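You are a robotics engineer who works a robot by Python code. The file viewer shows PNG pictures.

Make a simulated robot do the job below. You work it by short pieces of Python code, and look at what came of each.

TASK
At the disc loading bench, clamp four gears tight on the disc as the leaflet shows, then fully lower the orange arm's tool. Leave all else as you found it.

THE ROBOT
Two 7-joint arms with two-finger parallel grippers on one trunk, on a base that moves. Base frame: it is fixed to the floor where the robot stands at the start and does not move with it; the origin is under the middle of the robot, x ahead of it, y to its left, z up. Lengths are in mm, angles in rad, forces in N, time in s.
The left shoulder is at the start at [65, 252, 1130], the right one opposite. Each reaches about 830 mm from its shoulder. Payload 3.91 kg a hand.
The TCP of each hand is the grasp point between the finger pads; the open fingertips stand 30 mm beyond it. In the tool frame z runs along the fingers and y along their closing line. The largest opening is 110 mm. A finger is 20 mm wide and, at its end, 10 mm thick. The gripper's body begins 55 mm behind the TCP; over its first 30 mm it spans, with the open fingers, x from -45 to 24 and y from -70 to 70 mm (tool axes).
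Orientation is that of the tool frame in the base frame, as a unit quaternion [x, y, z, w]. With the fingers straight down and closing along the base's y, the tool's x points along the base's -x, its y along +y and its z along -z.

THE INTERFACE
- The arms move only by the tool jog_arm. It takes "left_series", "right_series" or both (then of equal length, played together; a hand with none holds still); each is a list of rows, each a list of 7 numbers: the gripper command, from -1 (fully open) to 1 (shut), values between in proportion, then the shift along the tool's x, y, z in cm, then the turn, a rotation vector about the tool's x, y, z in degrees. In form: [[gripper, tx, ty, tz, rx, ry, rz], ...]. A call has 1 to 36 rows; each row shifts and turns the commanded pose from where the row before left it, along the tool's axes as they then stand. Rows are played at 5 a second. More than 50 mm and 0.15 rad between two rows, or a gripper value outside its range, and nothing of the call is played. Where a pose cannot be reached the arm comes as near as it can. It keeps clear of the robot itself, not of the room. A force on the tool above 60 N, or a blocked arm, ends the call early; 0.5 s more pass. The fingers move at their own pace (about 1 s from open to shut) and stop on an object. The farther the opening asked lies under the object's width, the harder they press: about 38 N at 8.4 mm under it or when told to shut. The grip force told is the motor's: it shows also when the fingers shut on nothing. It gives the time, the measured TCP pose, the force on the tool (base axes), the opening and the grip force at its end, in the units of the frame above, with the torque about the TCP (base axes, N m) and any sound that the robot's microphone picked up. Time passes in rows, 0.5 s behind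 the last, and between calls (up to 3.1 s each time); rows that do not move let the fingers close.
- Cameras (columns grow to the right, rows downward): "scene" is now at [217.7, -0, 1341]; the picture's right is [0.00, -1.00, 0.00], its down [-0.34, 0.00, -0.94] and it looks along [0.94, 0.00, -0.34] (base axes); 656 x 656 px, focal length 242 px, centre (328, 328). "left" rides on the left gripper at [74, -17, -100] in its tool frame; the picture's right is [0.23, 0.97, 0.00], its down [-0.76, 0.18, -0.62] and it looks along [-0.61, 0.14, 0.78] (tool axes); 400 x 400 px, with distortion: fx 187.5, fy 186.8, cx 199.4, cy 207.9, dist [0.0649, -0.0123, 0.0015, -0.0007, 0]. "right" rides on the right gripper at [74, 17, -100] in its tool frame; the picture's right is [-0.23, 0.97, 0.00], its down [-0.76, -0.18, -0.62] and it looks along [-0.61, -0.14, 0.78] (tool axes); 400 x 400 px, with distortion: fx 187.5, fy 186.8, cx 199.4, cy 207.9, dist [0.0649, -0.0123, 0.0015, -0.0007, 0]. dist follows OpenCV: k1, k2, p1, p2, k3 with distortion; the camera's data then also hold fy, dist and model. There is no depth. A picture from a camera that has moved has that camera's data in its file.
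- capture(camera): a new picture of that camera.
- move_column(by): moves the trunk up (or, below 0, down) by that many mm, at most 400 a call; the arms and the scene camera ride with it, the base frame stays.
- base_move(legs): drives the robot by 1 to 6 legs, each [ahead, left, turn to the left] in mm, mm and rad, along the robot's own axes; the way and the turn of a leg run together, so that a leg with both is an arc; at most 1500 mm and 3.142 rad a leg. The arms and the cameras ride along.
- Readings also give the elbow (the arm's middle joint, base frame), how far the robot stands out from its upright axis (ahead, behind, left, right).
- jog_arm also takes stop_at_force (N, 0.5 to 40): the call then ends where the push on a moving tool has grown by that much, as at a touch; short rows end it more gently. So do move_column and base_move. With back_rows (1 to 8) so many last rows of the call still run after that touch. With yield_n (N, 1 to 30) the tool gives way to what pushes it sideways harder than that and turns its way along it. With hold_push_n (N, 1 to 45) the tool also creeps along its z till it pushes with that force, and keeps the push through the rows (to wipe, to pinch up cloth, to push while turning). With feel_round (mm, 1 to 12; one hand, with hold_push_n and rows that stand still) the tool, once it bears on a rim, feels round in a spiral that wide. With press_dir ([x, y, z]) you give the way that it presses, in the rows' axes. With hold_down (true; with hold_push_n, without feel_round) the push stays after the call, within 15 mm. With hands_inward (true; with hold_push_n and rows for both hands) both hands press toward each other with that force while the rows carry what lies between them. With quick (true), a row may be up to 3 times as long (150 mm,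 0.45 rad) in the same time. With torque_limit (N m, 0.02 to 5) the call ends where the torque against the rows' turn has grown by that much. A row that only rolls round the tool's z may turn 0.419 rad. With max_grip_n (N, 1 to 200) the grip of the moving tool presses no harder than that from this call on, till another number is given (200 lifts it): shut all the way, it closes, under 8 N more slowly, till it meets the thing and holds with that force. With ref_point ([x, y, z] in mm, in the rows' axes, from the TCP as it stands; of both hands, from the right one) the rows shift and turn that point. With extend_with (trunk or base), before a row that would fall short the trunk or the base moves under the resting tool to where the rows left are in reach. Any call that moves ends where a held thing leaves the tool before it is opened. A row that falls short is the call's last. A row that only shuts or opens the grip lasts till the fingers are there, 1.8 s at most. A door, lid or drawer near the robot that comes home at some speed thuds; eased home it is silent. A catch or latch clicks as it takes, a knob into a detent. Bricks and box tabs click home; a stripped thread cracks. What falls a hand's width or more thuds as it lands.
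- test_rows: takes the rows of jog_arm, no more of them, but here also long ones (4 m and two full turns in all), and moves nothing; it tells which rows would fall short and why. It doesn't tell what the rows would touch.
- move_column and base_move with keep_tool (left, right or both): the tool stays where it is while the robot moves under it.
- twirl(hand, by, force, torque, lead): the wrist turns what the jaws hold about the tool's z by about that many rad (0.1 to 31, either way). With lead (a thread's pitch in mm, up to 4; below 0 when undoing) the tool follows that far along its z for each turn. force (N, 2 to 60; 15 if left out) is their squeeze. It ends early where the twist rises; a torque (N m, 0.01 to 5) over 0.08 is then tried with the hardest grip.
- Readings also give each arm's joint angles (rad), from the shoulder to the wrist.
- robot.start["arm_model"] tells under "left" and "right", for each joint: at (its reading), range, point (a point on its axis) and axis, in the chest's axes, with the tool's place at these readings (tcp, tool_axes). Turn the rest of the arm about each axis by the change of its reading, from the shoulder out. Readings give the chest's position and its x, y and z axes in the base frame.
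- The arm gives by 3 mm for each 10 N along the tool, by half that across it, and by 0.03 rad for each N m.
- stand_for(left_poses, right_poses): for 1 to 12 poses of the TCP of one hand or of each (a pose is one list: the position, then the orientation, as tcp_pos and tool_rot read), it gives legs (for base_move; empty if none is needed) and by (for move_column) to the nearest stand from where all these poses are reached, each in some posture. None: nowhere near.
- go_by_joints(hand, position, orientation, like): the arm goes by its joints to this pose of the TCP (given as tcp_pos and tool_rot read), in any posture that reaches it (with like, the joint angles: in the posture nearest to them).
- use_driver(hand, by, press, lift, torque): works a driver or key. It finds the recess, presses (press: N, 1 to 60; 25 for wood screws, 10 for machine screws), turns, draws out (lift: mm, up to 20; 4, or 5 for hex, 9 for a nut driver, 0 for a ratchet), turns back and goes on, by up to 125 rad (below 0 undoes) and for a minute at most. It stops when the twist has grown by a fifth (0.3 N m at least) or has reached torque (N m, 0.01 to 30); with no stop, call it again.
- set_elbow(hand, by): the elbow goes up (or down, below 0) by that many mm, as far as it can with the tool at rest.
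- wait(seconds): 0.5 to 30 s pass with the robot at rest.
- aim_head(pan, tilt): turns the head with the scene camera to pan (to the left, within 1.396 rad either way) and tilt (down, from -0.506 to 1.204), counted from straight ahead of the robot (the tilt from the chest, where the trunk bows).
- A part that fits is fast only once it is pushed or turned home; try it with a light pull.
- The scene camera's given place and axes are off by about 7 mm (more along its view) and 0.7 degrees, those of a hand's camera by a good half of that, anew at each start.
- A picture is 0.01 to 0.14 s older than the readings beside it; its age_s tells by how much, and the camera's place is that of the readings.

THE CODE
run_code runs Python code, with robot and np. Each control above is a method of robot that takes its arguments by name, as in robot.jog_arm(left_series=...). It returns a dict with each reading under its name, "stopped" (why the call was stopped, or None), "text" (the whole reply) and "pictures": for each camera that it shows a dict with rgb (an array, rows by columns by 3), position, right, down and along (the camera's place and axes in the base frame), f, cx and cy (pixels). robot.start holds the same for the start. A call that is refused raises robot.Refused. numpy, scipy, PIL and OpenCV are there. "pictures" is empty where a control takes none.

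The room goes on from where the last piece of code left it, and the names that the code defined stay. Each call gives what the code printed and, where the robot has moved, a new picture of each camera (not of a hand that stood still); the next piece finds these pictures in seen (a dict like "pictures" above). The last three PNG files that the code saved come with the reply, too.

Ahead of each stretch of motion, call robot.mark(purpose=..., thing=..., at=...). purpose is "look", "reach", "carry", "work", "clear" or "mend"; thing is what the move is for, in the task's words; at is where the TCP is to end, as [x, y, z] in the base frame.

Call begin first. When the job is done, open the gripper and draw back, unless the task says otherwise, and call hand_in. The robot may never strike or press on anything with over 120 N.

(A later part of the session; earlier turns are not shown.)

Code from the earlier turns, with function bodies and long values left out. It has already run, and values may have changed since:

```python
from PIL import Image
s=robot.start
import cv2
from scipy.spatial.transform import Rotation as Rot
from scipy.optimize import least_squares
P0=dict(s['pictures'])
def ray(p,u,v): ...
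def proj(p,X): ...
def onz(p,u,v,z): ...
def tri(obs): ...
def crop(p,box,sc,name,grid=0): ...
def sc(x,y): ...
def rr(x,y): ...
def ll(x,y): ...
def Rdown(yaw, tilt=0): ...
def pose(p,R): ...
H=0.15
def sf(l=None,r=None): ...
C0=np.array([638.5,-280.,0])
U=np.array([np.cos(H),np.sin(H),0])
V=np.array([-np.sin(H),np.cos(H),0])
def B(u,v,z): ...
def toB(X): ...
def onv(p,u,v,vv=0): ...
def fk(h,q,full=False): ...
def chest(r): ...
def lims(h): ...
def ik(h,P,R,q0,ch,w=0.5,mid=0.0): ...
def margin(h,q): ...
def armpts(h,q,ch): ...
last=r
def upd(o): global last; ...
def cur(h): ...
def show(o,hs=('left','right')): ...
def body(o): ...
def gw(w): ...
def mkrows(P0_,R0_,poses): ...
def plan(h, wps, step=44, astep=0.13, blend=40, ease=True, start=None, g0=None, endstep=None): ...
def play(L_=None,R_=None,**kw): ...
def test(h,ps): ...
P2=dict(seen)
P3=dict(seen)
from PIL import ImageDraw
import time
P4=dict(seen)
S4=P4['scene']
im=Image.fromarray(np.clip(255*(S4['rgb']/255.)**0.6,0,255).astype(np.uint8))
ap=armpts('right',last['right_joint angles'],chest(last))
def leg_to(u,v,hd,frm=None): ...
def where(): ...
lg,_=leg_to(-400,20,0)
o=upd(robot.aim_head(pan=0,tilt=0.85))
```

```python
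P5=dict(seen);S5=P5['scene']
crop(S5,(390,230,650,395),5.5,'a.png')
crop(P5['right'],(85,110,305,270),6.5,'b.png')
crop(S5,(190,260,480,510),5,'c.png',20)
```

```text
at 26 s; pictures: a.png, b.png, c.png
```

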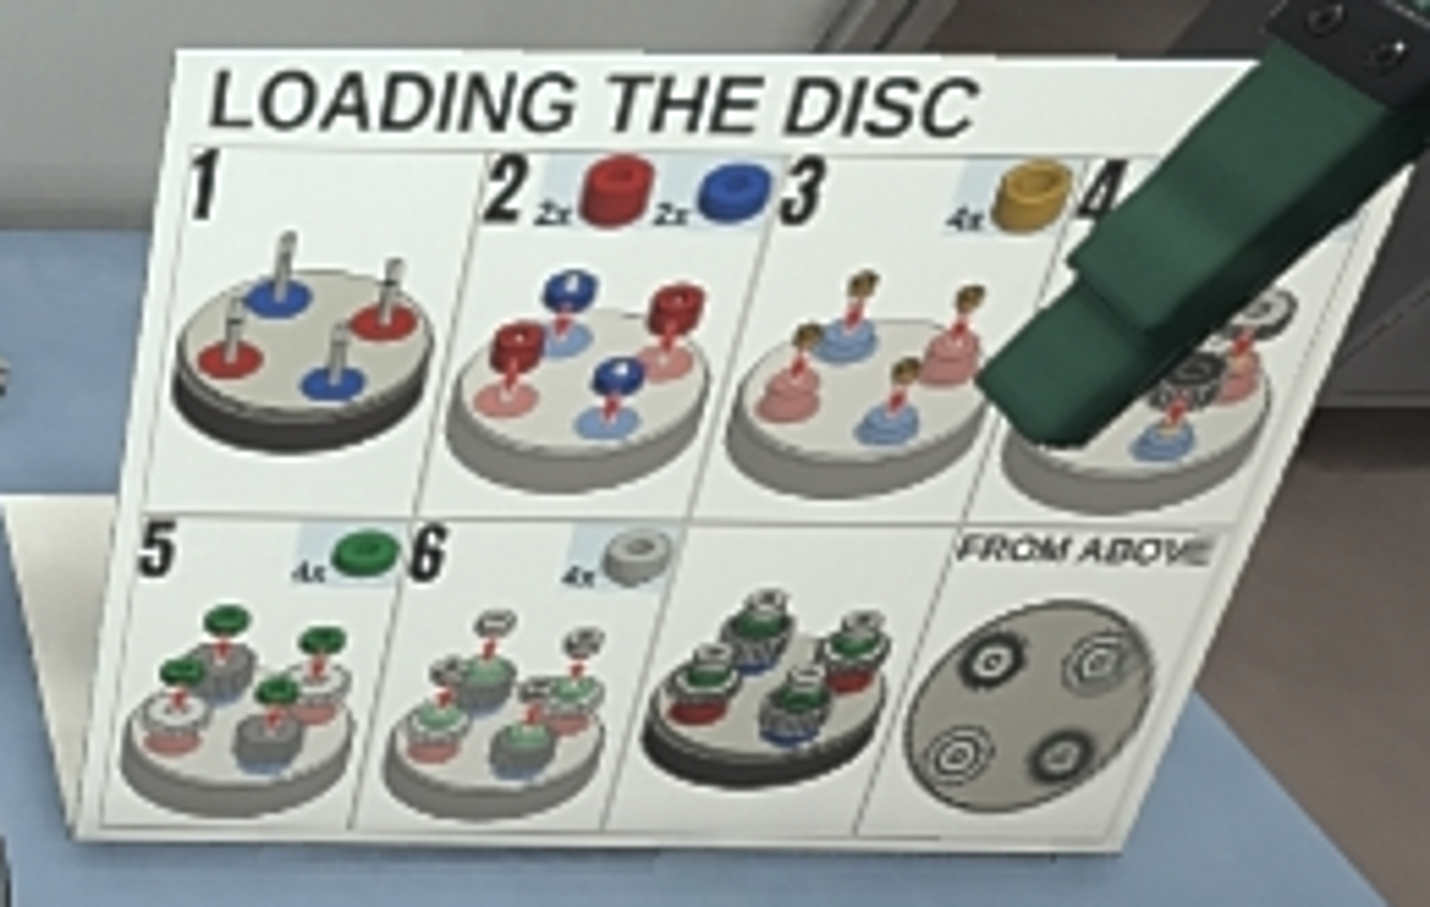

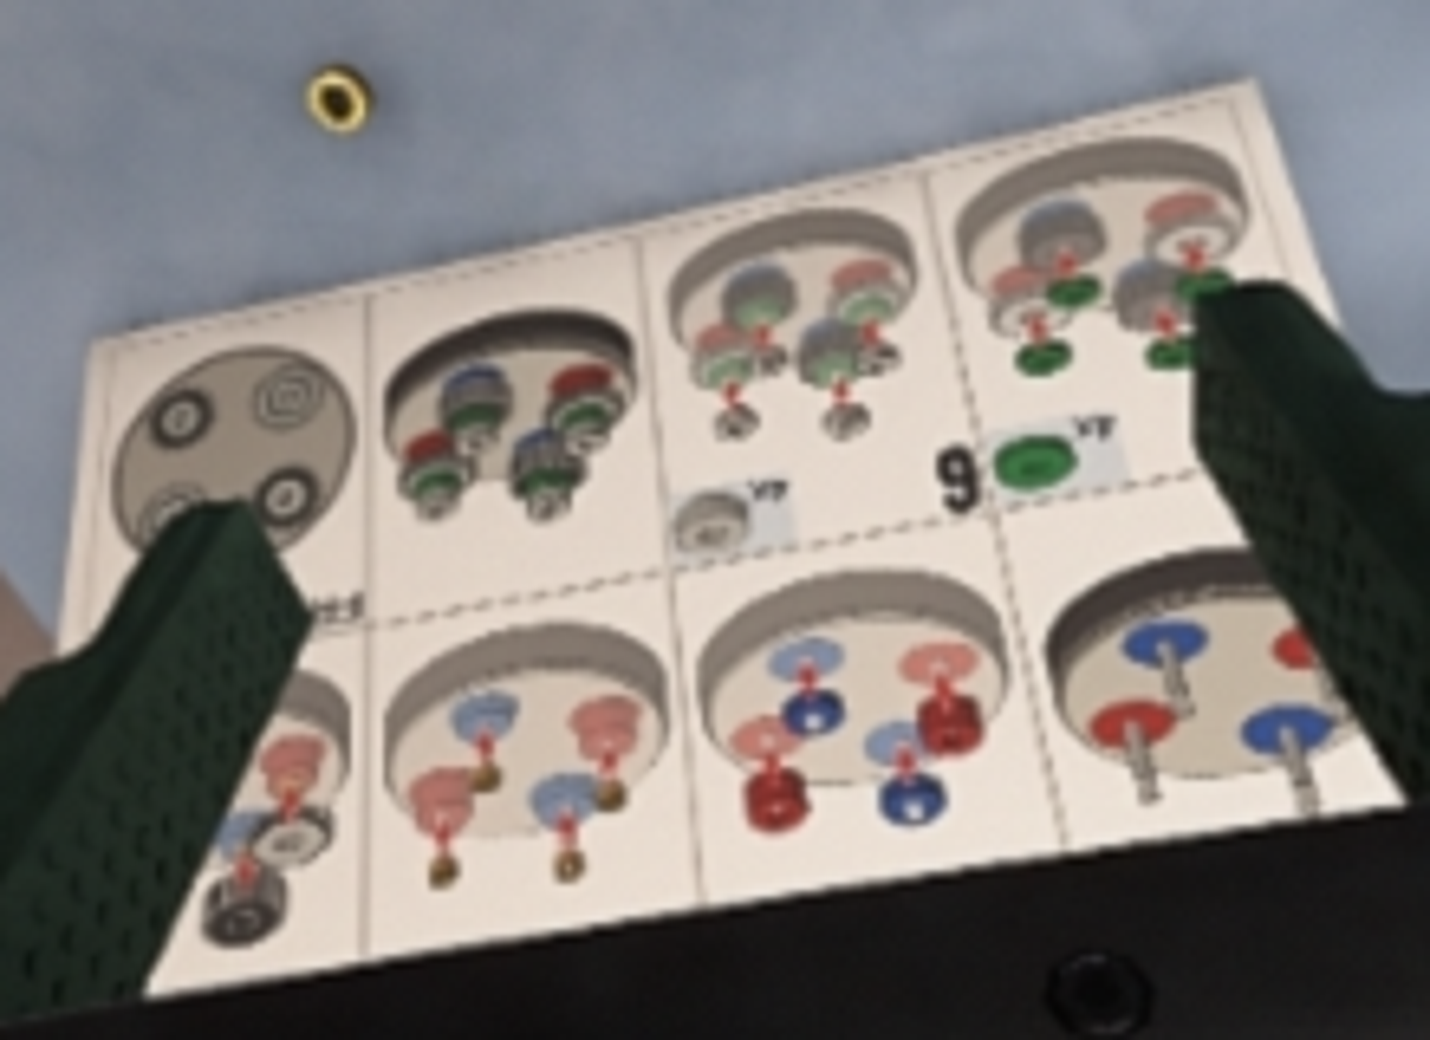

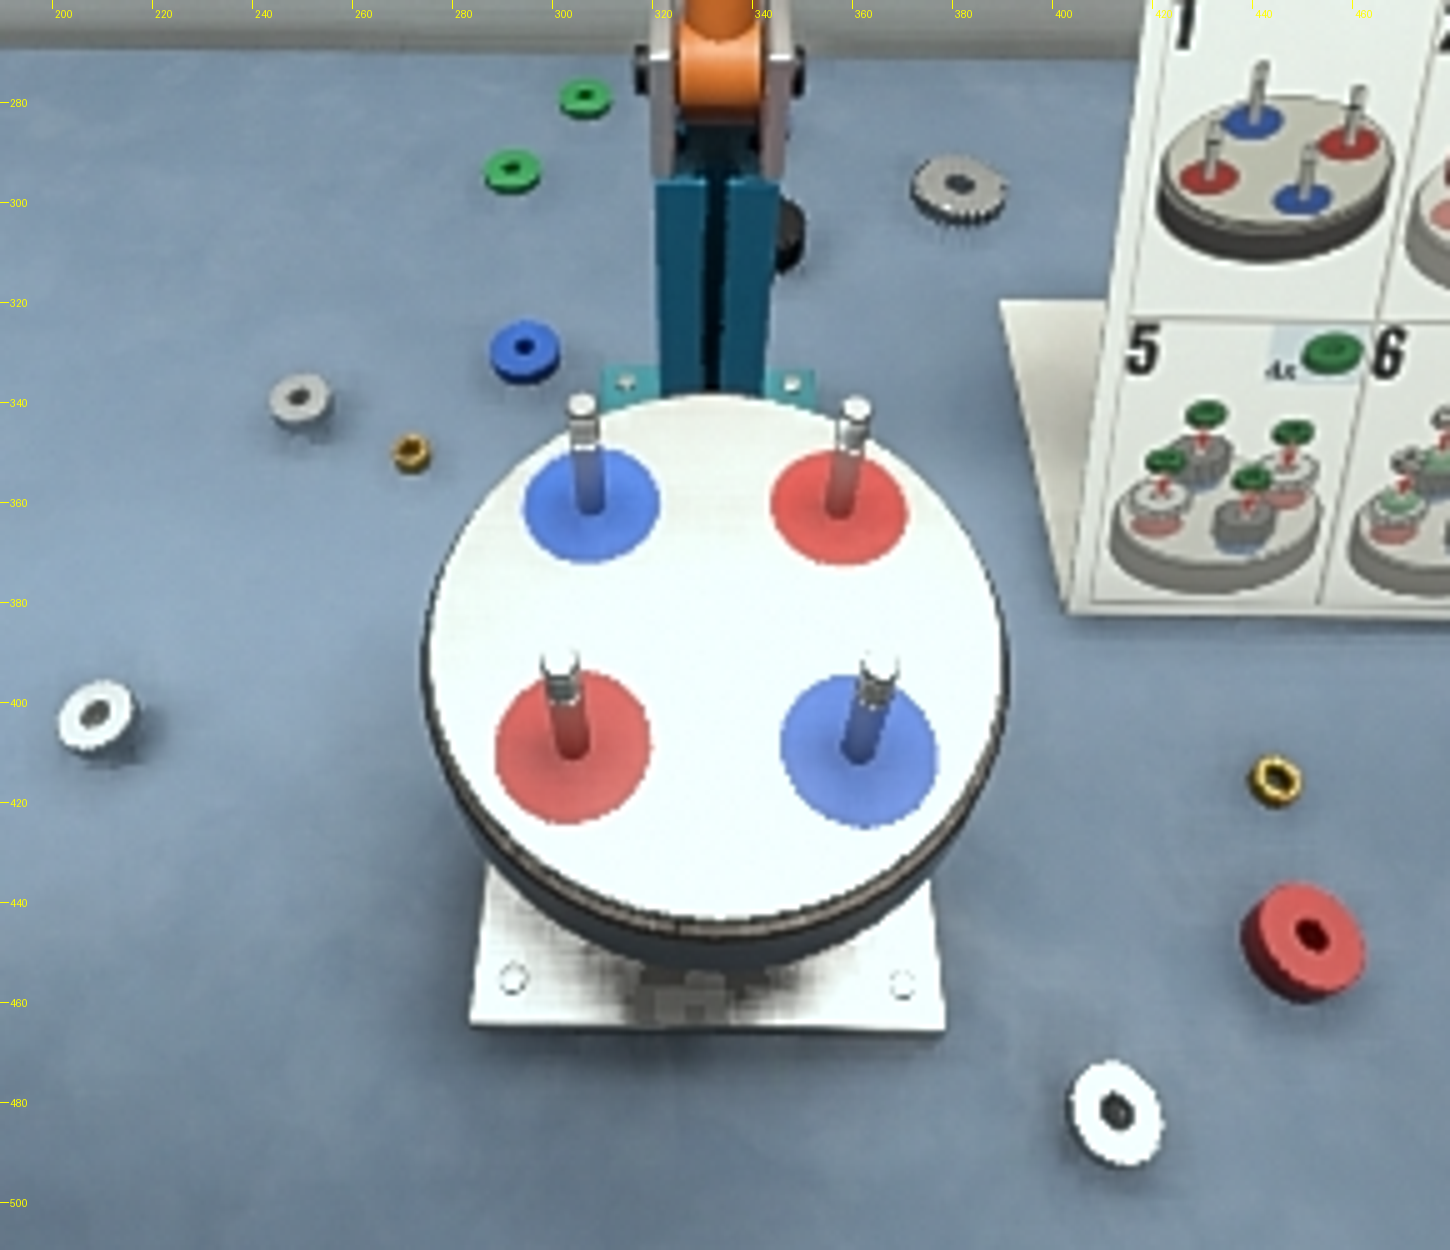

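```python
def tag(p,h,o=None):
    o=o or last;p=dict(p);p['h']=h
    if h!='scene': p['P']=np.array(o[h+'_tcp_pos'],float);p['R']=Rot.from_quat(o[h+'_tool_rot']);p['w']=o[h+'_width']
    return p
R5=tag(P5['right'],'right');L5=tag(P5['left'],'left')
for p in (R5,L5):
    print(p['R'].inv().apply(p['position']-p['P']),np.round(p['R'].inv().apply([p['right'],p['down'],p['along']]),4).tolist())
def overlay(p,box,sc,name,lines=(),pts=(),grid=20,gamma=1.0):
    rgb=p['rgb'] if gamma==1 else np.clip(255*(p['rgb']/255.)**gamma,0,255).astype(np.uint8)
    im=crop(rgb,box,sc,None,grid);d=ImageDraw.Draw(im)
    T=lambda a:[((x+.5-box[0])*sc,(y+.5-box[1])*sc) for x,y in a]
    for ln,col in lines: d.line(T(proj(p,ln)),fill=col)
    for X,col in pts:
        x,y=T(proj(p,X))[0];d.line([x-5,y,x+5,y],fill=col);d.line([x,y-5,x,y+5],fill=col)
    if name: im.save(name)
    return im
def fing(p):
    ls=[]
    for sg in(1,-1):
        y=sg*p['w']/2
        ls.append(([p['P']+p['R'].apply(a) for a in [(10,y,-30),(10,y,30),(-10,y,30),(-10,y,-30)]],'red'))
        ls.append(([p['P']+p['R'].apply(a) for a in [(10,y,30),(10,y+sg*10,30),(10,y+sg*10,10)]],'red'))
    return ls
overlay(R5,(60,130,340,290),5,'a.png',fing(R5),gamma=.6);overlay(L5,(90,140,320,280),6,'b.png',fing(L5),gamma=.6)
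```

```text
[ 73.85  16.25 -99.99] [[-0.2294, 0.9733, -0.0018], [-0.7609, -0.1806, -0.6233], [-0.607, -0.1416, 0.782]]
[  73.76  -15.6  -102.06] [[0.226, 0.9741, -0.0027], [-0.7639, 0.1755, -0.6212], [-0.6046, 0.1424, 0.7837]]
at 26 s; pictures: a.png, b.png
```

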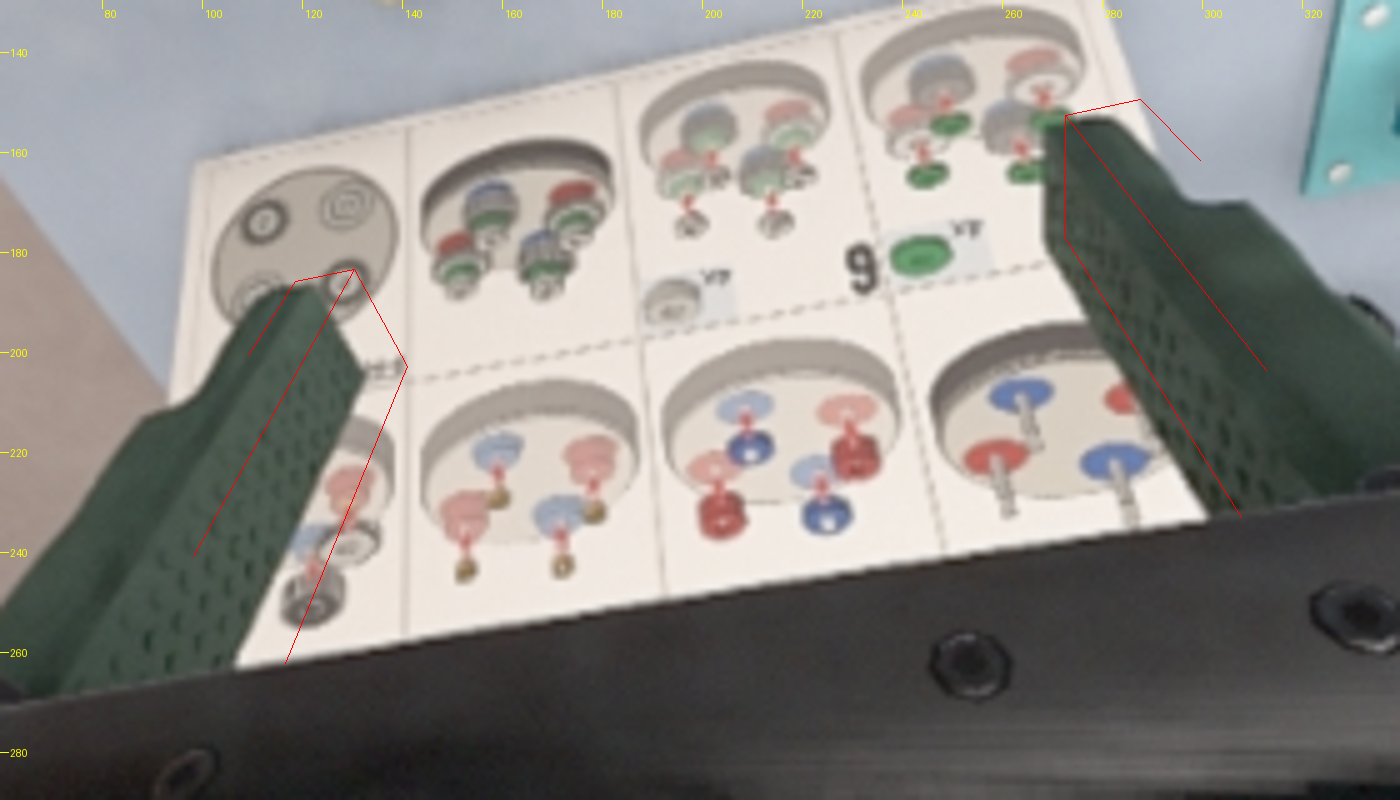

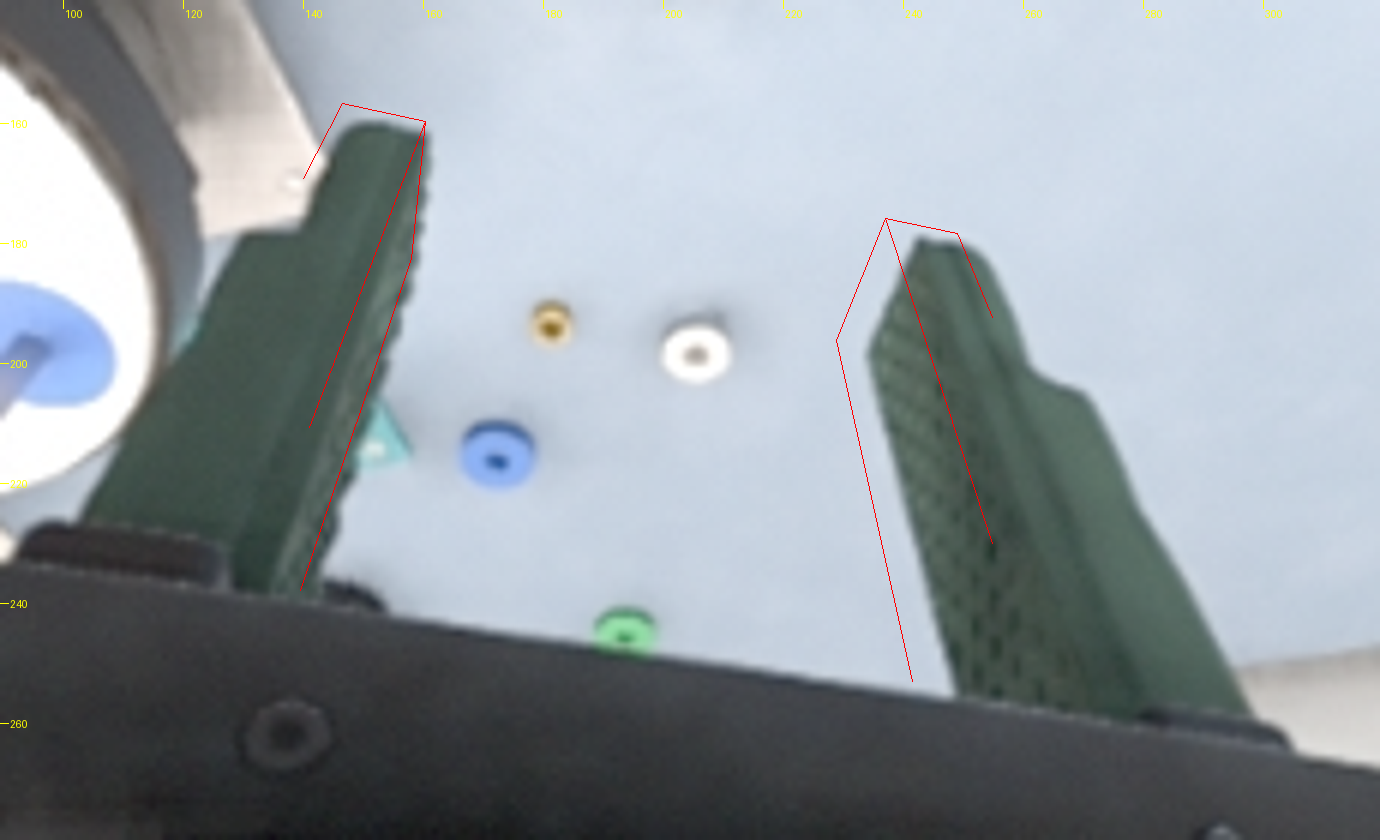

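```python
from scipy.ndimage import gaussian_filter
_RC={}
def raygrid(p,box,ss):
    key=(p['f'],box,ss)
    if key not in _RC:
        us=box[0]-.5+(np.arange((box[2]-box[0])*ss)+.5)/ss;vs=box[1]-.5+(np.arange((box[3]-box[1])*ss)+.5)/ss
        uu,vv=np.meshgrid(us,vs)
        if 'dist' in p:
            K=np.array([[p['f'],0,p['cx']],[0,p['fy'],p['cy']],[0,0,1]])
            xy=cv2.undistortPointsIter(np.stack([uu,vv],-1).reshape(-1,1,2),K,np.array(p['dist'],float),None,None,(3,20,1e-9)).reshape(uu.shape+(2,))
        else: xy=np.stack([(uu-p['cx'])/p['f'],(vv-p['cy'])/p['f']],-1)
        if len(_RC)>60:_RC.clear()
        _RC[key]=xy
    xy=_RC[key]
    return p['along']+xy[...,:1]*p['right']+xy[...,1:]*p['down']
def circ(X,R,n=48):
    a=np.linspace(0,2*np.pi,n+1);return np.array(X)+R*np.stack([np.cos(a),np.sin(a),0*a],-1)
def cylsd(o,D,X,R,h):
    # signed distances (mm) of rays to the top circle and to the silhouette
    a=o[:2]+D[...,:2]*((X[2]-o[2])/D[...,2:])-X[:2];rt=np.linalg.norm(a,axis=-1)
    if h<=0: return rt,rt
    e=D[...,:2]*(-h/D[...,2:]);t=np.clip(-(a*e).sum(-1)/((e*e).sum(-1)+1e-9),0,1)
    return rt,np.linalg.norm(a+t[...,None]*e,axis=-1)
def polymask(p,box,polys,dil=1):
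    m=np.zeros((box[3]-box[1],box[2]-box[0]),np.uint8)
    for P_ in polys:
        uv=proj(p,P_)-box[:2]
        cv2.fillConvexPoly(m,cv2.convexHull(np.round(uv*16).astype(np.int32)),1,shift=4)
    if dil: m=cv2.dilate(m,np.ones((2*dil+1,2*dil+1),np.uint8))
    return m>0
def cylpts(X,R,h): return np.vstack([circ(X,R,16),circ(np.array(X)-[0,0,h],R,16)])
def fitpart(p,X,R,rh,h,free='xy',occ=(),pad=4,blur=None,vis=False,search=0):
    X=np.array(X,float);o=np.array(p['position'],float);N=p['rgb'].shape[0]
    uv=proj(p,cylpts(X,R,h));pd=pad+search
    box=tuple(int(np.clip(x,0,N)) for x in(uv[:,0].min()-pd,uv[:,1].min()-pd,uv[:,0].max()+pd+2,uv[:,1].max()+pd+2))
    ss=2;D=raygrid(p,box,ss);I=p['rgb'][box[1]:box[3],box[0]:box[2]].astype(float);Hh,W=I.shape[:2]
    mm=np.linalg.norm(X-o)/p['f'];blur=blur or (0.75 if 'dist' in p else 0.5)
    ok=~polymask(p,box,occ) if len(occ) else np.ones((Hh,W),bool)
    yy,xx=np.mgrid[:Hh,:W];xx=(xx-W/2)/W;yy=(yy-Hh/2)/Hh
    names=['x','y','R','r','h'];full=np.array([X[0],X[1],R,rh,h],float);idx=[names.index(c) for c in free]
    def model(par):
        v=full.copy();v[idx]=par
        rt,rs=cylsd(o,D,np.array([v[0],v[1],X[2]]),v[2],v[4])
        sf_=lambda d:np.clip(.5-d/(mm*.6),0,1)
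        top=sf_(rt-v[2]);sil=sf_(rs-v[2]);hole=sf_(rt-v[3]) if rh>0 else 0*top
        dn=lambda a:gaussian_filter(a.reshape(Hh,ss,W,ss).mean((1,3)),blur,mode='nearest')
        top,sil,hole=dn(top),dn(sil),dn(hole)
        bg=1-sil;tp=top-hole;sd=sil-top
        cols=[bg,bg*xx,bg*yy,tp,tp*xx,tp*yy]
        if h>0: cols+=[sd,sd*xx,sd*yy]
        if rh>0: cols+=[hole,hole*yy,hole*xx]
        A=np.stack(cols,-1);Ao=A[ok]
        lam=np.array([0,.02,.02,0,.05,.05]+([0.001,.05,.05] if h>0 else [])+([0.001,.05,.05] if rh>0 else []))
        c=np.linalg.solve(Ao.T@Ao+np.diag(lam+1e-6),Ao.T@I[ok])
        return A@c
    f=lambda par:(model(par)-I)[ok].ravel()
    par=full[idx].copy()
    if search:
        best=None
        for dx in np.arange(-search,search+.1,1.5):
            for dy in np.arange(-search,search+.1,1.5):
                t=par.copy();t[0]+=dx*mm;t[1]+=dy*mm;c=(f(t)**2).sum()
                if best is None or c<best[0]: best=(c,t)
        par=best[1]
    def jac(par):
        f0=[];e=mm*.15
        for i in range(len(par)):
            t=np.zeros(len(par));t[i]=e;f0.append((f(par+t)-f(par-t))/(2*e))
        return np.array(f0).T
    r_=least_squares(f,par,jac,loss='soft_l1',f_scale=10,max_nfev=25,xtol=1e-6)
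    v=full.copy();v[idx]=r_.x;Xf=np.array([v[0],v[1],X[2]])
    out=dict(X=Xf,R=v[2],r=v[3],h=v[4],uv=proj(p,Xf)[0],rms=float(np.sqrt((r_.fun**2).mean())),box=box)
    if vis:
        ls=[(circ(Xf,v[2]),'yellow')]+([(circ(Xf,v[3]),'yellow')] if rh>0 else [])+([(circ(Xf-[0,0,v[4]],v[2]),'cyan')] if h>0 else [])
        out['im']=overlay(p,box,(vis if vis>1 else 220)/max(W,Hh),None,ls,grid=0)
    return out
def sheet(ims,name,cols=6):
    w=max(i.size[0] for i in ims);h=max(i.size[1] for i in ims);rows=(len(ims)+cols-1)//cols
    S_=Image.new('RGB',(w*min(cols,len(ims)),h*rows))
    for k,i in enumerate(ims): S_.paste(i,((k%cols)*w,(k//cols)*h))
    S_.save(name)
DIM=dict(red=(17,5.2,20),blue=(17,5.2,10),brass=(8,5.2,8),green=(16,5.2,5),white=(28,8,10),black=(28,8,20),nut=(15,5,8),patch=(24,0,0))
def c5(x,y): return 190+x/5-.5,260+y/5-.5
init5=dict(g1=('green',c5(585,95),790),g2=('green',c5(511,168),790),blue1=('blue',c5(525,347),795),nutL2=('nut',c5(299,397),801),brassL=('brass',c5(411,449),793),
 nutL=('nut',c5(95,713),801),white2=('white',c5(960,184),795),brass1=('brass',c5(1276,779),793),red1=('red',c5(1312,935),805),nutR=('nut',c5(1117,1111),801),
 brass3=('brass',(553,409.5),793),brass4=('brass',(537.5,450),793),blackR=('black',(588,497.5),805),
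 pBB=('patch',c5(592,505),938),pRB=('patch',c5(839,507),938),pRF=('patch',c5(573,745),938),pBF=('patch',c5(859,750),938))
ims=[];W0={}
t0=time.time()
for k,(ty,uv,z) in init5.items():
    X=onz(S5,*uv,z);R_,rh,h=DIM[ty]
    occ=[cylpts(X+[0,0,54],6,54)] if ty=='patch' else ()
    f=fitpart(S5,X,R_,rh,h,'xyR' if ty=='patch' else 'xyRrh',occ,vis=True);ims.append(f['im']);W0[k]=(ty,f['X'])
    print(k,toB(f['X']),np.round([f['R'],f['r'],f['h'],f['rms']],1))
sheet(ims,'a.png');print(time.time()-t0)
```

```text
g1 [464.6   95.41 790.  ] [18.   5.6  6.8  5.9]
g2 [389.19 137.08 790.  ] [18.1  5.3  6.5  5.7]
blue1 [234.42 114.03 795.  ] [19.   5.2  9.8 10.3]
nutL2 [194.29 226.97 801.  ] [15.5  5.5 24.3  7.6]
brassL [167.41 166.24 793.  ] [9.5 5.4 9.9 7.1]
nutL [ 21.03 276.14 801.  ] [15.   6.  26.8 11.2]
white2 [ 369.49 -143.39  795.  ] [28.5  9.  10.7 10.5]
brass1 [  -1.69 -223.99  793.  ] [ 8.7  5.9 11.1 12.3]
red1 [ -65.97 -212.02  805.  ] [18.7  5.6 21.5  7.6]
nutR [-122.54 -126.79  801.  ] [15.3  5.7 12.4 13. ]
brass3 [  11.16 -458.46  793.  ] [ 9.   6.  10.6 13. ]
brass4 [ -67.72 -380.83  793.  ] [ 8.8  6.  11.1 13.2]
blackR [-143.29 -414.27  805.  ] [28.1  9.3 21.9 14.5]
pBB [ 37.75  56.65 938.  ] [23.9  0.   0.  19.1]
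pRB [ 36.78 -29.6  938.  ] [23.7  0.   0.  22.1]
pRF [-48.94  57.25 938.  ] [23.8  0.   0.  33.3]
pBF [-49.79 -29.08 938.  ] [23.8  0.   0.  29.8]
2.4068965911865234
at 26 s; pictures: a.png
```

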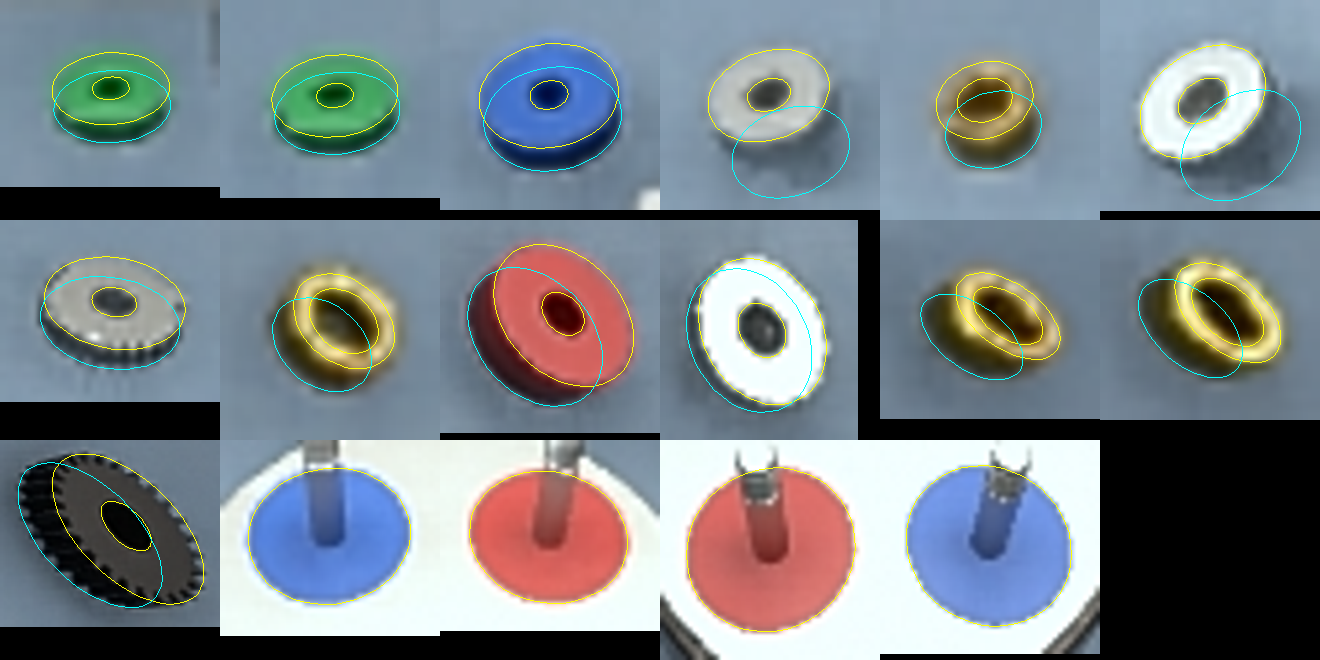

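```python
DIM=dict(red=(18,5.5,20),blue=(18,5.5,10),brass=(8.6,5.6,10),green=(18,5.5,6),white=(27.5,9,10),black=(27.5,9,20),nut=(15,5.4,12),patch=(24,0,0))
PICS={}
def addpic(n,p,h,stand): 
    p=dict(p);p['h']=h;p['stand']=stand;PICS[n]=p
for n,P_,h,st in(('S0',P0,'scene',0),('S2',P2,'scene',0),('S4',P4,'scene',0),('R0',P0,'right',0),('R2',P2,'right',0),('L0',P0,'left',0),('L2',P2,'left',0),('L3',P3,'left',0),('S5',P5,'scene',1),('R5',P5,'right',1),('L5',P5,'left',1)): addpic(n,P_[h],h,st)
WP={k:[ty,X.copy()] for k,(ty,X) in W0.items()}
WP['whiteR']=['white',B(-90,-595,795)];WP['blue2']=['blue',B(440,-22,795)];WP['red2']=['red',B(432,-300,805)]
def w0(k): return WP[k][1]+(6*U-11*V)
def sc_(x,y): return 320+x/4-.5,360+y/4-.5
s2a=lambda x,y:(250+x/6.5-.5,160+y/6.5-.5);s2b=lambda x,y:(400+x/6-.5,120+y/6-.5);s4=lambda x,y:(x/4-.5,220+y/4-.5)
r2=lambda x,y:(20+x/4-.5,140+y/4-.5)
guess={'S0':dict(nutR=sc_(879,657),red1=sc_(914,520),brass1=sc_(824,436),brassL=sc_(170,307),nutL2=sc_(84,282),blue1=sc_(208,236),nutL=sc_(59,505),pRF=sc_(513,380),pBF=sc_(666,360),pRB=sc_(558,243),pBB=sc_(425,258),g1=sc_(156,87),g2=sc_(135,132),blue2=sc_(274,91),red2=sc_(532,69),brass3=sc_(1100,375),brass4=sc_(1147,497)),
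'S2':dict(g1=s2a(232,439),g2=s2a(208,518),blue2=s2a(432,412),red2=s2a(837,309),blue1=s2a(345,652),nutL2=s2a(155,752),brassL=s2a(298,760),nutL=s2a(169,1035),nutR=s2a(1182,953),red1=s2a(1246,806),brass1=s2a(1165,739),pBB=s2a(648,577),pRB=s2a(840,523),pRF=s2a(765,706),pBF=s2a(968,642),brass3=s2b(479,796),brass4=s2b(488,912),blackR=s2b(671,960),whiteR=s2b(811,837)),
'S4':dict(g1=s4(141,674),g2=s4(135,750),blue2=s4(351,571),blue1=s4(331,783),brassL=s4(314,893),nutL2=s4(135,976),nutL=(62,525),white2=s4(552,496),pBB=s4(544,630),pRB=s4(679,529),pRF=s4(669,670),pBF=s4(794,562),nutR=s4(1037,640),red1=s4(1031,543),brass1=s4(974,528),brass3=s4(1098,384),brass4=s4(1132,441),blackR=s4(1220,424),whiteR=s4(1245,340)),
'R0':dict(nutR=rr(745,185)[1:],red1=rr(679,287)[1:],brass1=rr(709,340)[1:],brassL=rr(1229,348)[1:],blue1=rr(1184,426)[1:],pRF=rr(1055,299)[1:],pBF=rr(919,341)[1:],pRB=rr(964,435)[1:],pBB=rr(1091,399)[1:],whiteR=rr(244,391)[1:]),
'R2':dict(nutR=r2(620,147),red1=r2(549,253),brass1=r2(581,305),blackR=r2(240,258),whiteR=r2(106,356),nutL=r2(1295,117),pRF=r2(982,278),pBF=r2(820,323)),
'L0':dict(nutR=ll(157,135)[1:],brass1=ll(93,343)[1:],brassL=ll(827,622)[1:],nutL2=ll(915,667)[1:],blue1=ll(767,697)[1:],nutL=ll(972,455)[1:],pRF=ll(456,414)[1:],pBF=ll(257,397)[1:],pRB=ll(332,555)[1:],g2=ll(822,839)[1:]),
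'L2':dict(nutL=(61,171)),'L3':dict(nutL=(333,153)),
'S5':{k:v[1] for k,v in init5.items()},
'R5':dict(red1=(248,45),brass1=(242,90),brass4=(156,72),brass3=(137,125),blackR=(117,18),whiteR=(43,79),g2=(380,205)),
'L5':dict(nutL=(208.5,131),nutL2=(205.5,198.5),brassL=(181.5,193.5),blue1=(172.5,216),pRF=(59,151),pBB=(95,197),pRB=(51,207))}
OBS={};ims=[]
from PIL import ImageDraw
def observe(n,k,uv=None,occ=(),p=None,search=0,free='xy'):
    p=p or PICS[n];ty,X=WP[k];Xg=onz(p,*uv,X[2]) if uv is not None else X
    R_,rh,h=DIM[ty]
    if ty=='patch': occ=list(occ)+[cylpts(Xg+[0,0,54],6,54)]
    f=fitpart(p,Xg,R_,rh,h,free+('R' if ty=='patch' and 'R' not in free else ''),occ,vis=110,search=search)
    ImageDraw.Draw(f['im']).text((2,2),n+k,fill='red');OBS[(n,k)]=f['uv'];return f
for n,g in guess.items():
    for k,uv in g.items():
        f=observe(n,k,uv);ims.append(f['im'])
sheet(ims,'a.png',12);print(len(ims))
```

```text
116
at 26 s; pictures: a.png
```

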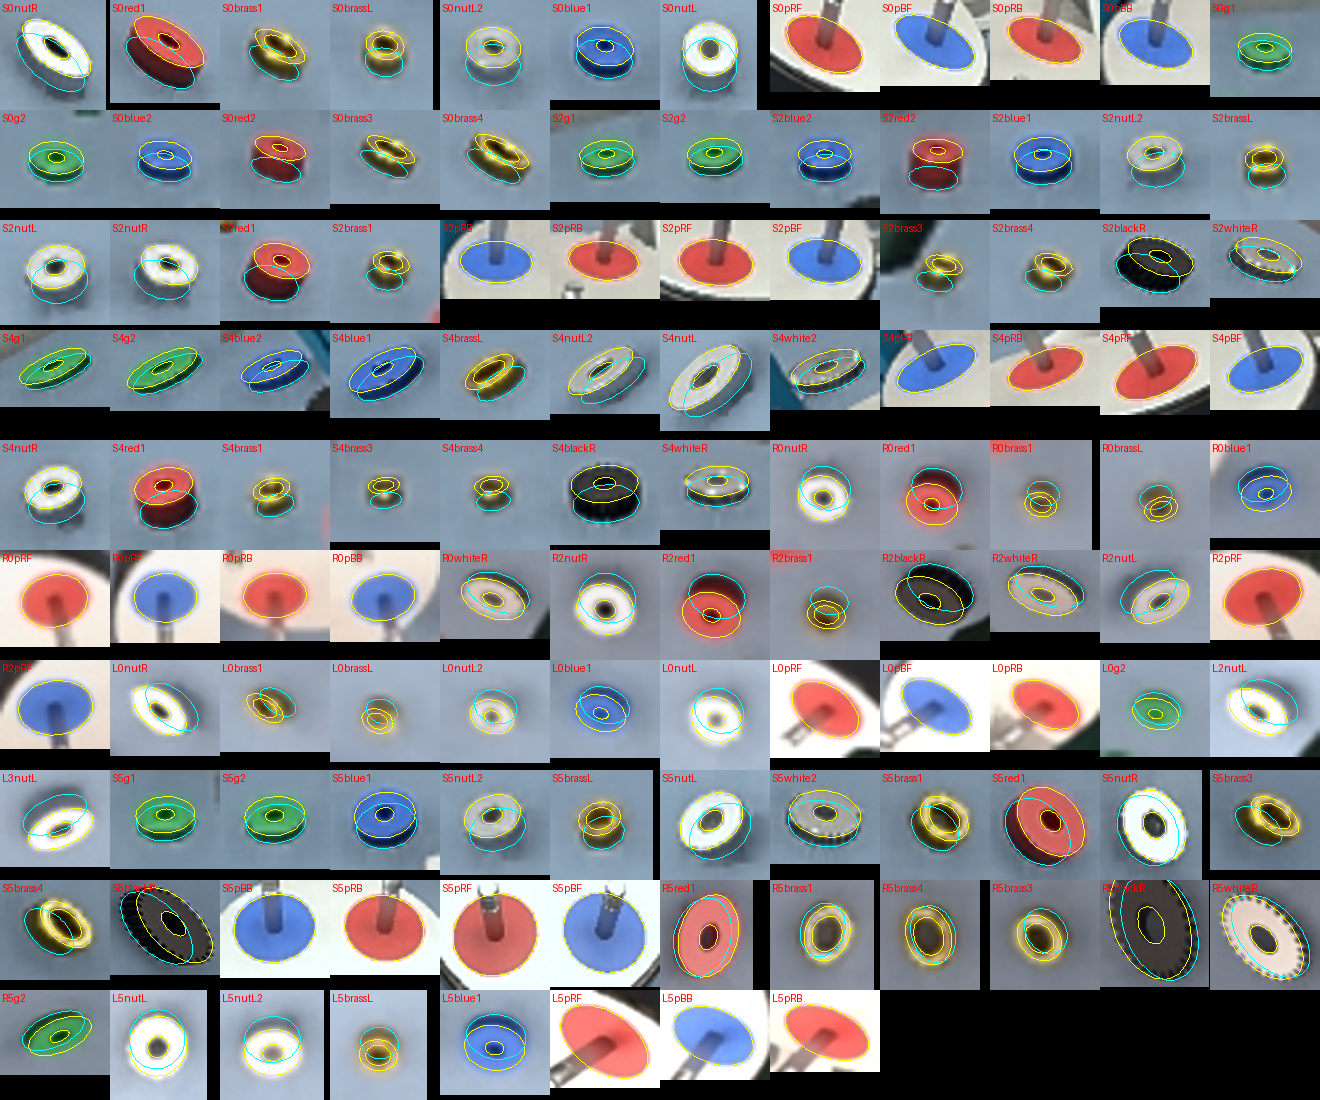

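```python
NOM={'left':(np.array([74.,-17,-100]),None),'right':(np.array([74.,17,-100]),None)}
# nominal mounts from the start readings
for h in('left','right'):
    p=P0[h];R_=Rot.from_quat(s[h+'_tool_rot'])
    print(h,R_.inv().apply(p['position']-np.array(s[h+'_tcp_pos'])),np.round(R_.inv().apply([p['right'],p['down'],p['along']]),4).tolist())
def edgepts(p,a,b,n=12,rad=4):
    # sub-pixel silhouette points near the pixel segment a-b
    from scipy.ndimage import map_coordinates
    a=np.array(a,float);b=np.array(b,float);t=(b-a)/np.linalg.norm(b-a);nn=np.array([-t[1],t[0]]);g=p['rgb'].astype(float).mean(2);out=[]
    for f in np.linspace(0,1,n):
        c=a+(b-a)*f;ss=np.arange(-rad,rad+.01,.25);q=c+ss[:,None]*nn
        pr=map_coordinates(g,[q[:,1],q[:,0]],order=1);d=np.abs(np.gradient(gaussian_filter(pr,2)));i=np.argmax(d)
        w=d*(np.abs(ss-ss[i])<=1.5);out.append(c+nn*(w@ss)/w.sum())
    return np.array(out)
crop(np.clip(255*(P2['left']['rgb']/255.)**.6,0,255).astype(np.uint8),(70,140,330,280),5,'a.png',20)
crop(np.clip(255*(P3['left']['rgb']/255.)**.6,0,255).astype(np.uint8),(70,140,330,280),5,'b.png',20)
```

```text
left [  73.2   -16.6  -101.17] [[0.2241, 0.9746, -0.0025], [-0.762, 0.1736, -0.6238], [-0.6075, 0.1417, 0.7815]]
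right [ 76.1   15.8  -99.97] [[-0.2279, 0.9736, 0.0022], [-0.7614, -0.1768, -0.6238], [-0.6069, -0.1439, 0.7816]]
at 26 s; pictures: a.png, b.png
```

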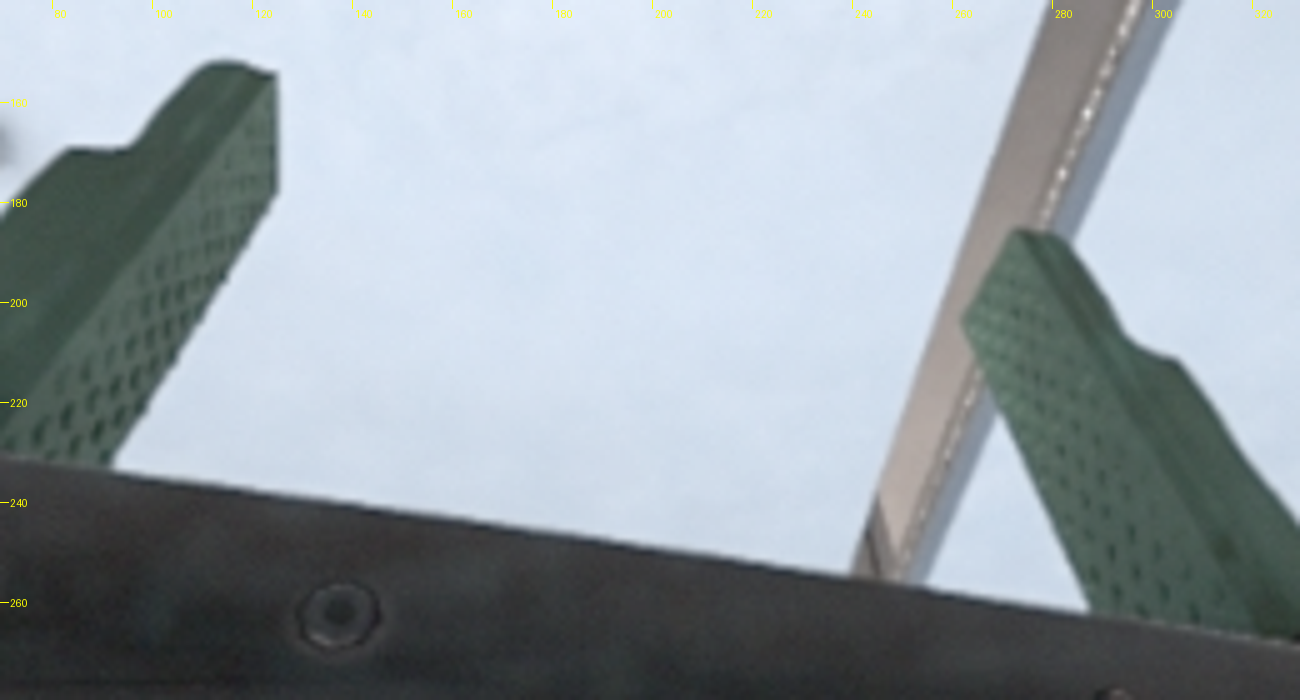

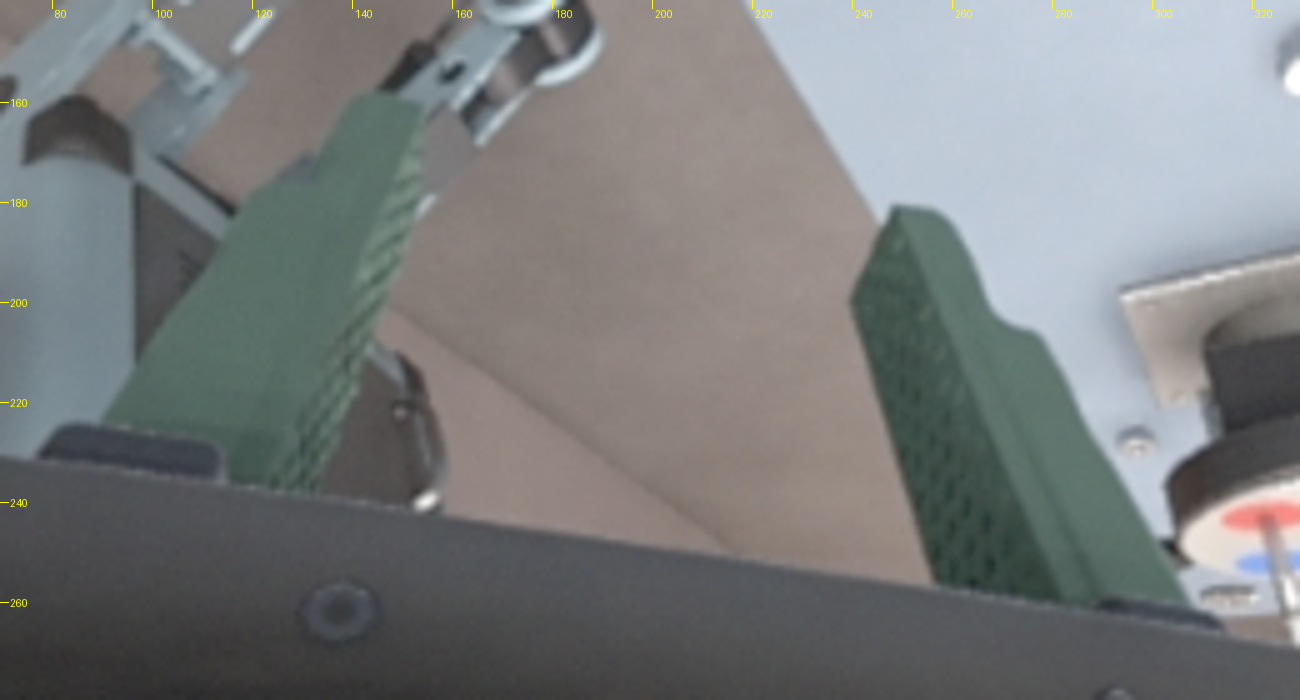

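```python
def orth(M): u_,_,vt=np.linalg.svd(M);return u_@vt
MR={'left':orth(np.array([[0.2279,0.9737,0],[-0.7613,0.178,-0.6234],[-0.607,0.1421,0.7819]]).T),'right':orth(np.array([[-0.2279,0.9737,0],[-0.7613,-0.178,-0.6234],[-0.607,-0.1421,0.7819]]).T)}
MP={'left':np.array([74.,-17,-100]),'right':np.array([74.,17,-100])}
def camRT(p): return orth(np.array([p['right'],p['down'],p['along']]).T),np.array(p['position'],float)
def withRT(p,Rc,t):
    q=dict(p);q['right'],q['down'],q['along']=Rc[:,0],Rc[:,1],Rc[:,2];q['position']=t;return q
def corr(p,c):
    Rc,t=camRT(p);return withRT(p,Rc@Rot.from_rotvec(c[3:]/1000).as_matrix(),t+Rc@c[:3])
def toolcam(h,c): return corr(withRT(P0[h],MR[h],MP[h]),c)
fa=lambda x,y:(70+x/5-.5,140+y/5-.5);fr=lambda x,y:(60+x/5-.5,130+y/5-.5);fl=lambda x,y:(90+x/6-.5,140+y/6-.5)
# (hand, width, side, x, z or None, pixel)
FING=[('left',110.2,-1,10,30,fa(276,73)),('left',110.2,-1,-10,30,fa(278,192)),('left',110.2,1,10,30,fa(1015,227)),('left',110.2,1,-10,30,fa(961,320)),
('left',70,1,10,30,fa(894,205)),('left',70,1,-10,30,fa(850,301)),('left',70,-1,10,30,fa(424,105)),
('left',60.2,-1,10,30,fl(430,132)),('left',60.2,1,10,30,fl(918,237)),('left',60.2,1,-10,30,fl(867,352)),
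('right',109.9,-1,10,30,fr(314,283)),('right',109.9,-1,-10,30,fr(366,373)),('right',109.9,1,10,30,fr(1044,123)),('right',109.9,1,-10,30,fr(1046,240))]
FEDGE=[('left',110.2,-1,fa(112,466)),('left',110.2,1,fa(1091,609)),('left',70,1,fa(935,585)),('left',60.2,1,fl(958,697)),('right',109.9,-1,fr(234,666)),('right',109.9,1,fr(1209,522))]
HT=dict(red=20,blue=10,brass=10,green=6,white=10,black=20,nut=12)
def BA(sigP=0.7,sigR=1.5,sigS=10,verbose=True,fixed={}):
    pn=sorted({n for n,k in OBS});ks=sorted({k for n,k in OBS});sts=sorted({PICS[n]['stand'] for n in pn})
    ix={};c=0
    for nm,l in [(h,6) for h in('scene','left','right')]+[('z',2),('fg',3),('ht',len(HT))]+[(n,6) for n in pn]+[(('st',t),3) for t in sts]+[(k,2) for k in ks]: ix[nm]=slice(c,c+l);c+=l
    x0=np.zeros(c);x0[ix['z']]=[785,938]
    for k in ks:x0[ix[k]]=WP[k][1][:2]
    byp={n:[k for m,k in OBS if m==n] for n in pn};tys=list(HT)
    def pt(x,k):
        ty=WP[k][0];z=x[ix['z']][1] if ty=='patch' else x[ix['z']][0]+HT[ty]+x[ix['ht']][tys.index(ty)]
        return np.r_[x[ix[k]],z]
    def cam(x,n):
        p=corr(PICS[n],x[ix[PICS[n]['h']]]+x[ix[n]]);st=x[ix[('st',PICS[n]['stand'])]]
        Rz=Rot.from_euler('z',st[2]/1000).as_matrix();Rc,t=np.array([p['right'],p['down'],p['along']]).T,p['position']
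        return withRT(p,Rz@Rc,Rz@(t-C0)+C0+[st[0],st[1],0])
    def res(x,parts=False):
        out={}
        for n in pn: out[n]=((proj(cam(x,n),[pt(x,k) for k in byp[n]])-[OBS[(n,k)] for k in byp[n]])/0.25).ravel()
        dz,dx,dg=x[ix['fg']];tc={h:toolcam(h,x[ix[h]]) for h in('left','right')};fr_=[]
        for h,w,sd,xx,zz,uv in FING: fr_+=list((proj(tc[h],[np.sign(xx)*(10+dx),sd*(w/2+dg),zz+dz])[0]-uv)/.5)
        for h,w,sd,uv in FEDGE:
            a,b=proj(tc[h],[[-10-dx,sd*(w/2+dg),30],[-10-dx,sd*(w/2+dg),-20]]);t=(b-a)/np.linalg.norm(b-a);fr_.append(((uv-a)@[-t[1],t[0]])/.5)
        out['fing']=np.array(fr_)
        pr=[x[ix['scene']]/[4,4,6,8,8,8],x[ix['left']]/[3,3,4,5,5,5],x[ix['right']]/[3,3,4,5,5,5],x[ix['fg']]/[.7,.7,.7],x[ix['ht']]/1.]
        pr+=[x[ix[n]]/([sigP]*3+[sigR]*3) for n in pn]+[x[ix[('st',t)]]/(sigS if t!=1 else .01) for t in sts]
        out['pr']=np.concatenate(pr)
        return out if parts else np.concatenate(list(out.values()))
    o=least_squares(res,x0,loss='soft_l1',f_scale=2,max_nfev=25,x_scale='jac');x=o.x
    sd=np.sqrt(np.diag(np.linalg.inv(o.jac.T@o.jac)))
    if verbose:
        for nm in ['scene','left','right','z','fg','ht']+[('st',t) for t in sts]: print(nm,x[ix[nm]],'+-',sd[ix[nm]])
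        rs=res(x,True)
        for n in pn: print(n,'rms px %.2f'%(np.sqrt((rs[n]**2).mean())*.25),x[ix[n]])
        print('fing',rs['fing']*.5)
    return dict(cal={h:x[ix[h]] for h in('scene','left','right')},z=x[ix['z']],pts={k:pt(x,k) for k in ks},cams={n:cam(x,n) for n in pn})
t0=time.time();ba=BA();print(time.time()-t0)
for k,X in ba['pts'].items(): print(k,toB(X))
```

```text
scene [ 3.88 -3.9   9.89 -5.72  3.48 -4.26] +- [0.7  0.92 0.89 1.35 1.49 1.31]
left [-1.81 -1.    2.55  0.72  5.2   3.84] +- [0.26 0.47 0.91 1.77 1.62 1.32]
right [ 3.62 -0.86  2.07  2.72  3.9   2.65] +- [0.3  0.53 0.85 1.96 1.72 1.5 ]
z [801.99 951.45] +- [1.37 1.11]
fg [ 0.02 -0.44  1.06] +- [0.66 0.12 0.27]
ht [-0.63 -0.36 -1.06  0.83  0.34 -0.62  1.94] +- [0.61 0.78 0.58 0.78 0.77 0.69 0.72]
('st', 0) [0.99 0.8  2.14] +- [0.85 0.87 1.36]
('st', 1) [-0. -0. -0.] +- [0.01 0.01 0.01]
L0 rms px 0.12 [ 0.27  0.08 -0.23  0.36  0.31 -1.52]
L2 rms px 0.05 [ 0.05 -0.24 -0.01  0.51  0.09  0.38]
L3 rms px 0.01 [ 0.04  0.02 -0.02 -0.04  0.11  0.06]
L5 rms px 0.11 [-0.39 -0.07  0.35 -0.3  -0.38  0.43]
R0 rms px 0.11 [-0.04  0.06  0.11  0.14  0.99  0.12]
R2 rms px 0.22 [-0.29 -0.01  0.76 -0.89 -0.1   0.19]
R5 rms px 0.12 [ 0.15 -0.01 -0.84  1.33 -0.5  -0.03]
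S0 rms px 0.09 [ 0.2  -0.02  0.65  0.11  0.96 -0.31]
S2 rms px 0.06 [-0.18  0.14 -0.57  0.21  0.31  0.43]
S4 rms px 0.09 [ 0.25 -0.08 -0.35 -0.87  0.08  0.66]
S5 rms px 0.08 [-0.16 -0.15  0.4   0.33 -1.29 -0.95]
fing [ 0.23 -0.04  0.28 -0.24 -0.03  0.15  0.18  0.34  0.07 -0.33 -0.03 -0.11  0.07 -0.06  0.11  0.43 -0.11 -0.06 -0.09  0.37 -0.17 -0.45  0.37  0.32 -0.07  0.25
 -0.47  0.2  -0.47  0.1   0.06 -0.29 -0.07  0.5 ]
12.153570652008057
blackR [-137.01 -402.37  821.37]
blue1 [219.74 104.18 811.63]
blue2 [407.98 -25.38 811.63]
brass1 [  -3.08 -218.29  810.93]
brass3 [  10.19 -442.75  810.93]
brass4 [ -65.34 -368.68  810.93]
brassL [154.88 153.49 810.93]
g1 [435.02  86.68 808.82]
g2 [363.89 125.9  808.82]
nutL [ 17.4  258.98 815.93]
nutL2 [182.26 211.93 815.93]
nutR [-117.87 -126.96  815.93]
pBB [ 32.34  49.87 951.45]
pBF [-49.52 -31.22 951.45]
pRB [ 31.97 -31.75 951.45]
pRF [-49.1   50.09 951.45]
red1 [ -64.11 -207.48  821.36]
red2 [ 394.87 -292.9   821.36]
white2 [ 348.14 -140.3   812.33]
whiteR [ -95.39 -571.01  812.33]
at 26 s; pictures: none, as the robot has not moved
```

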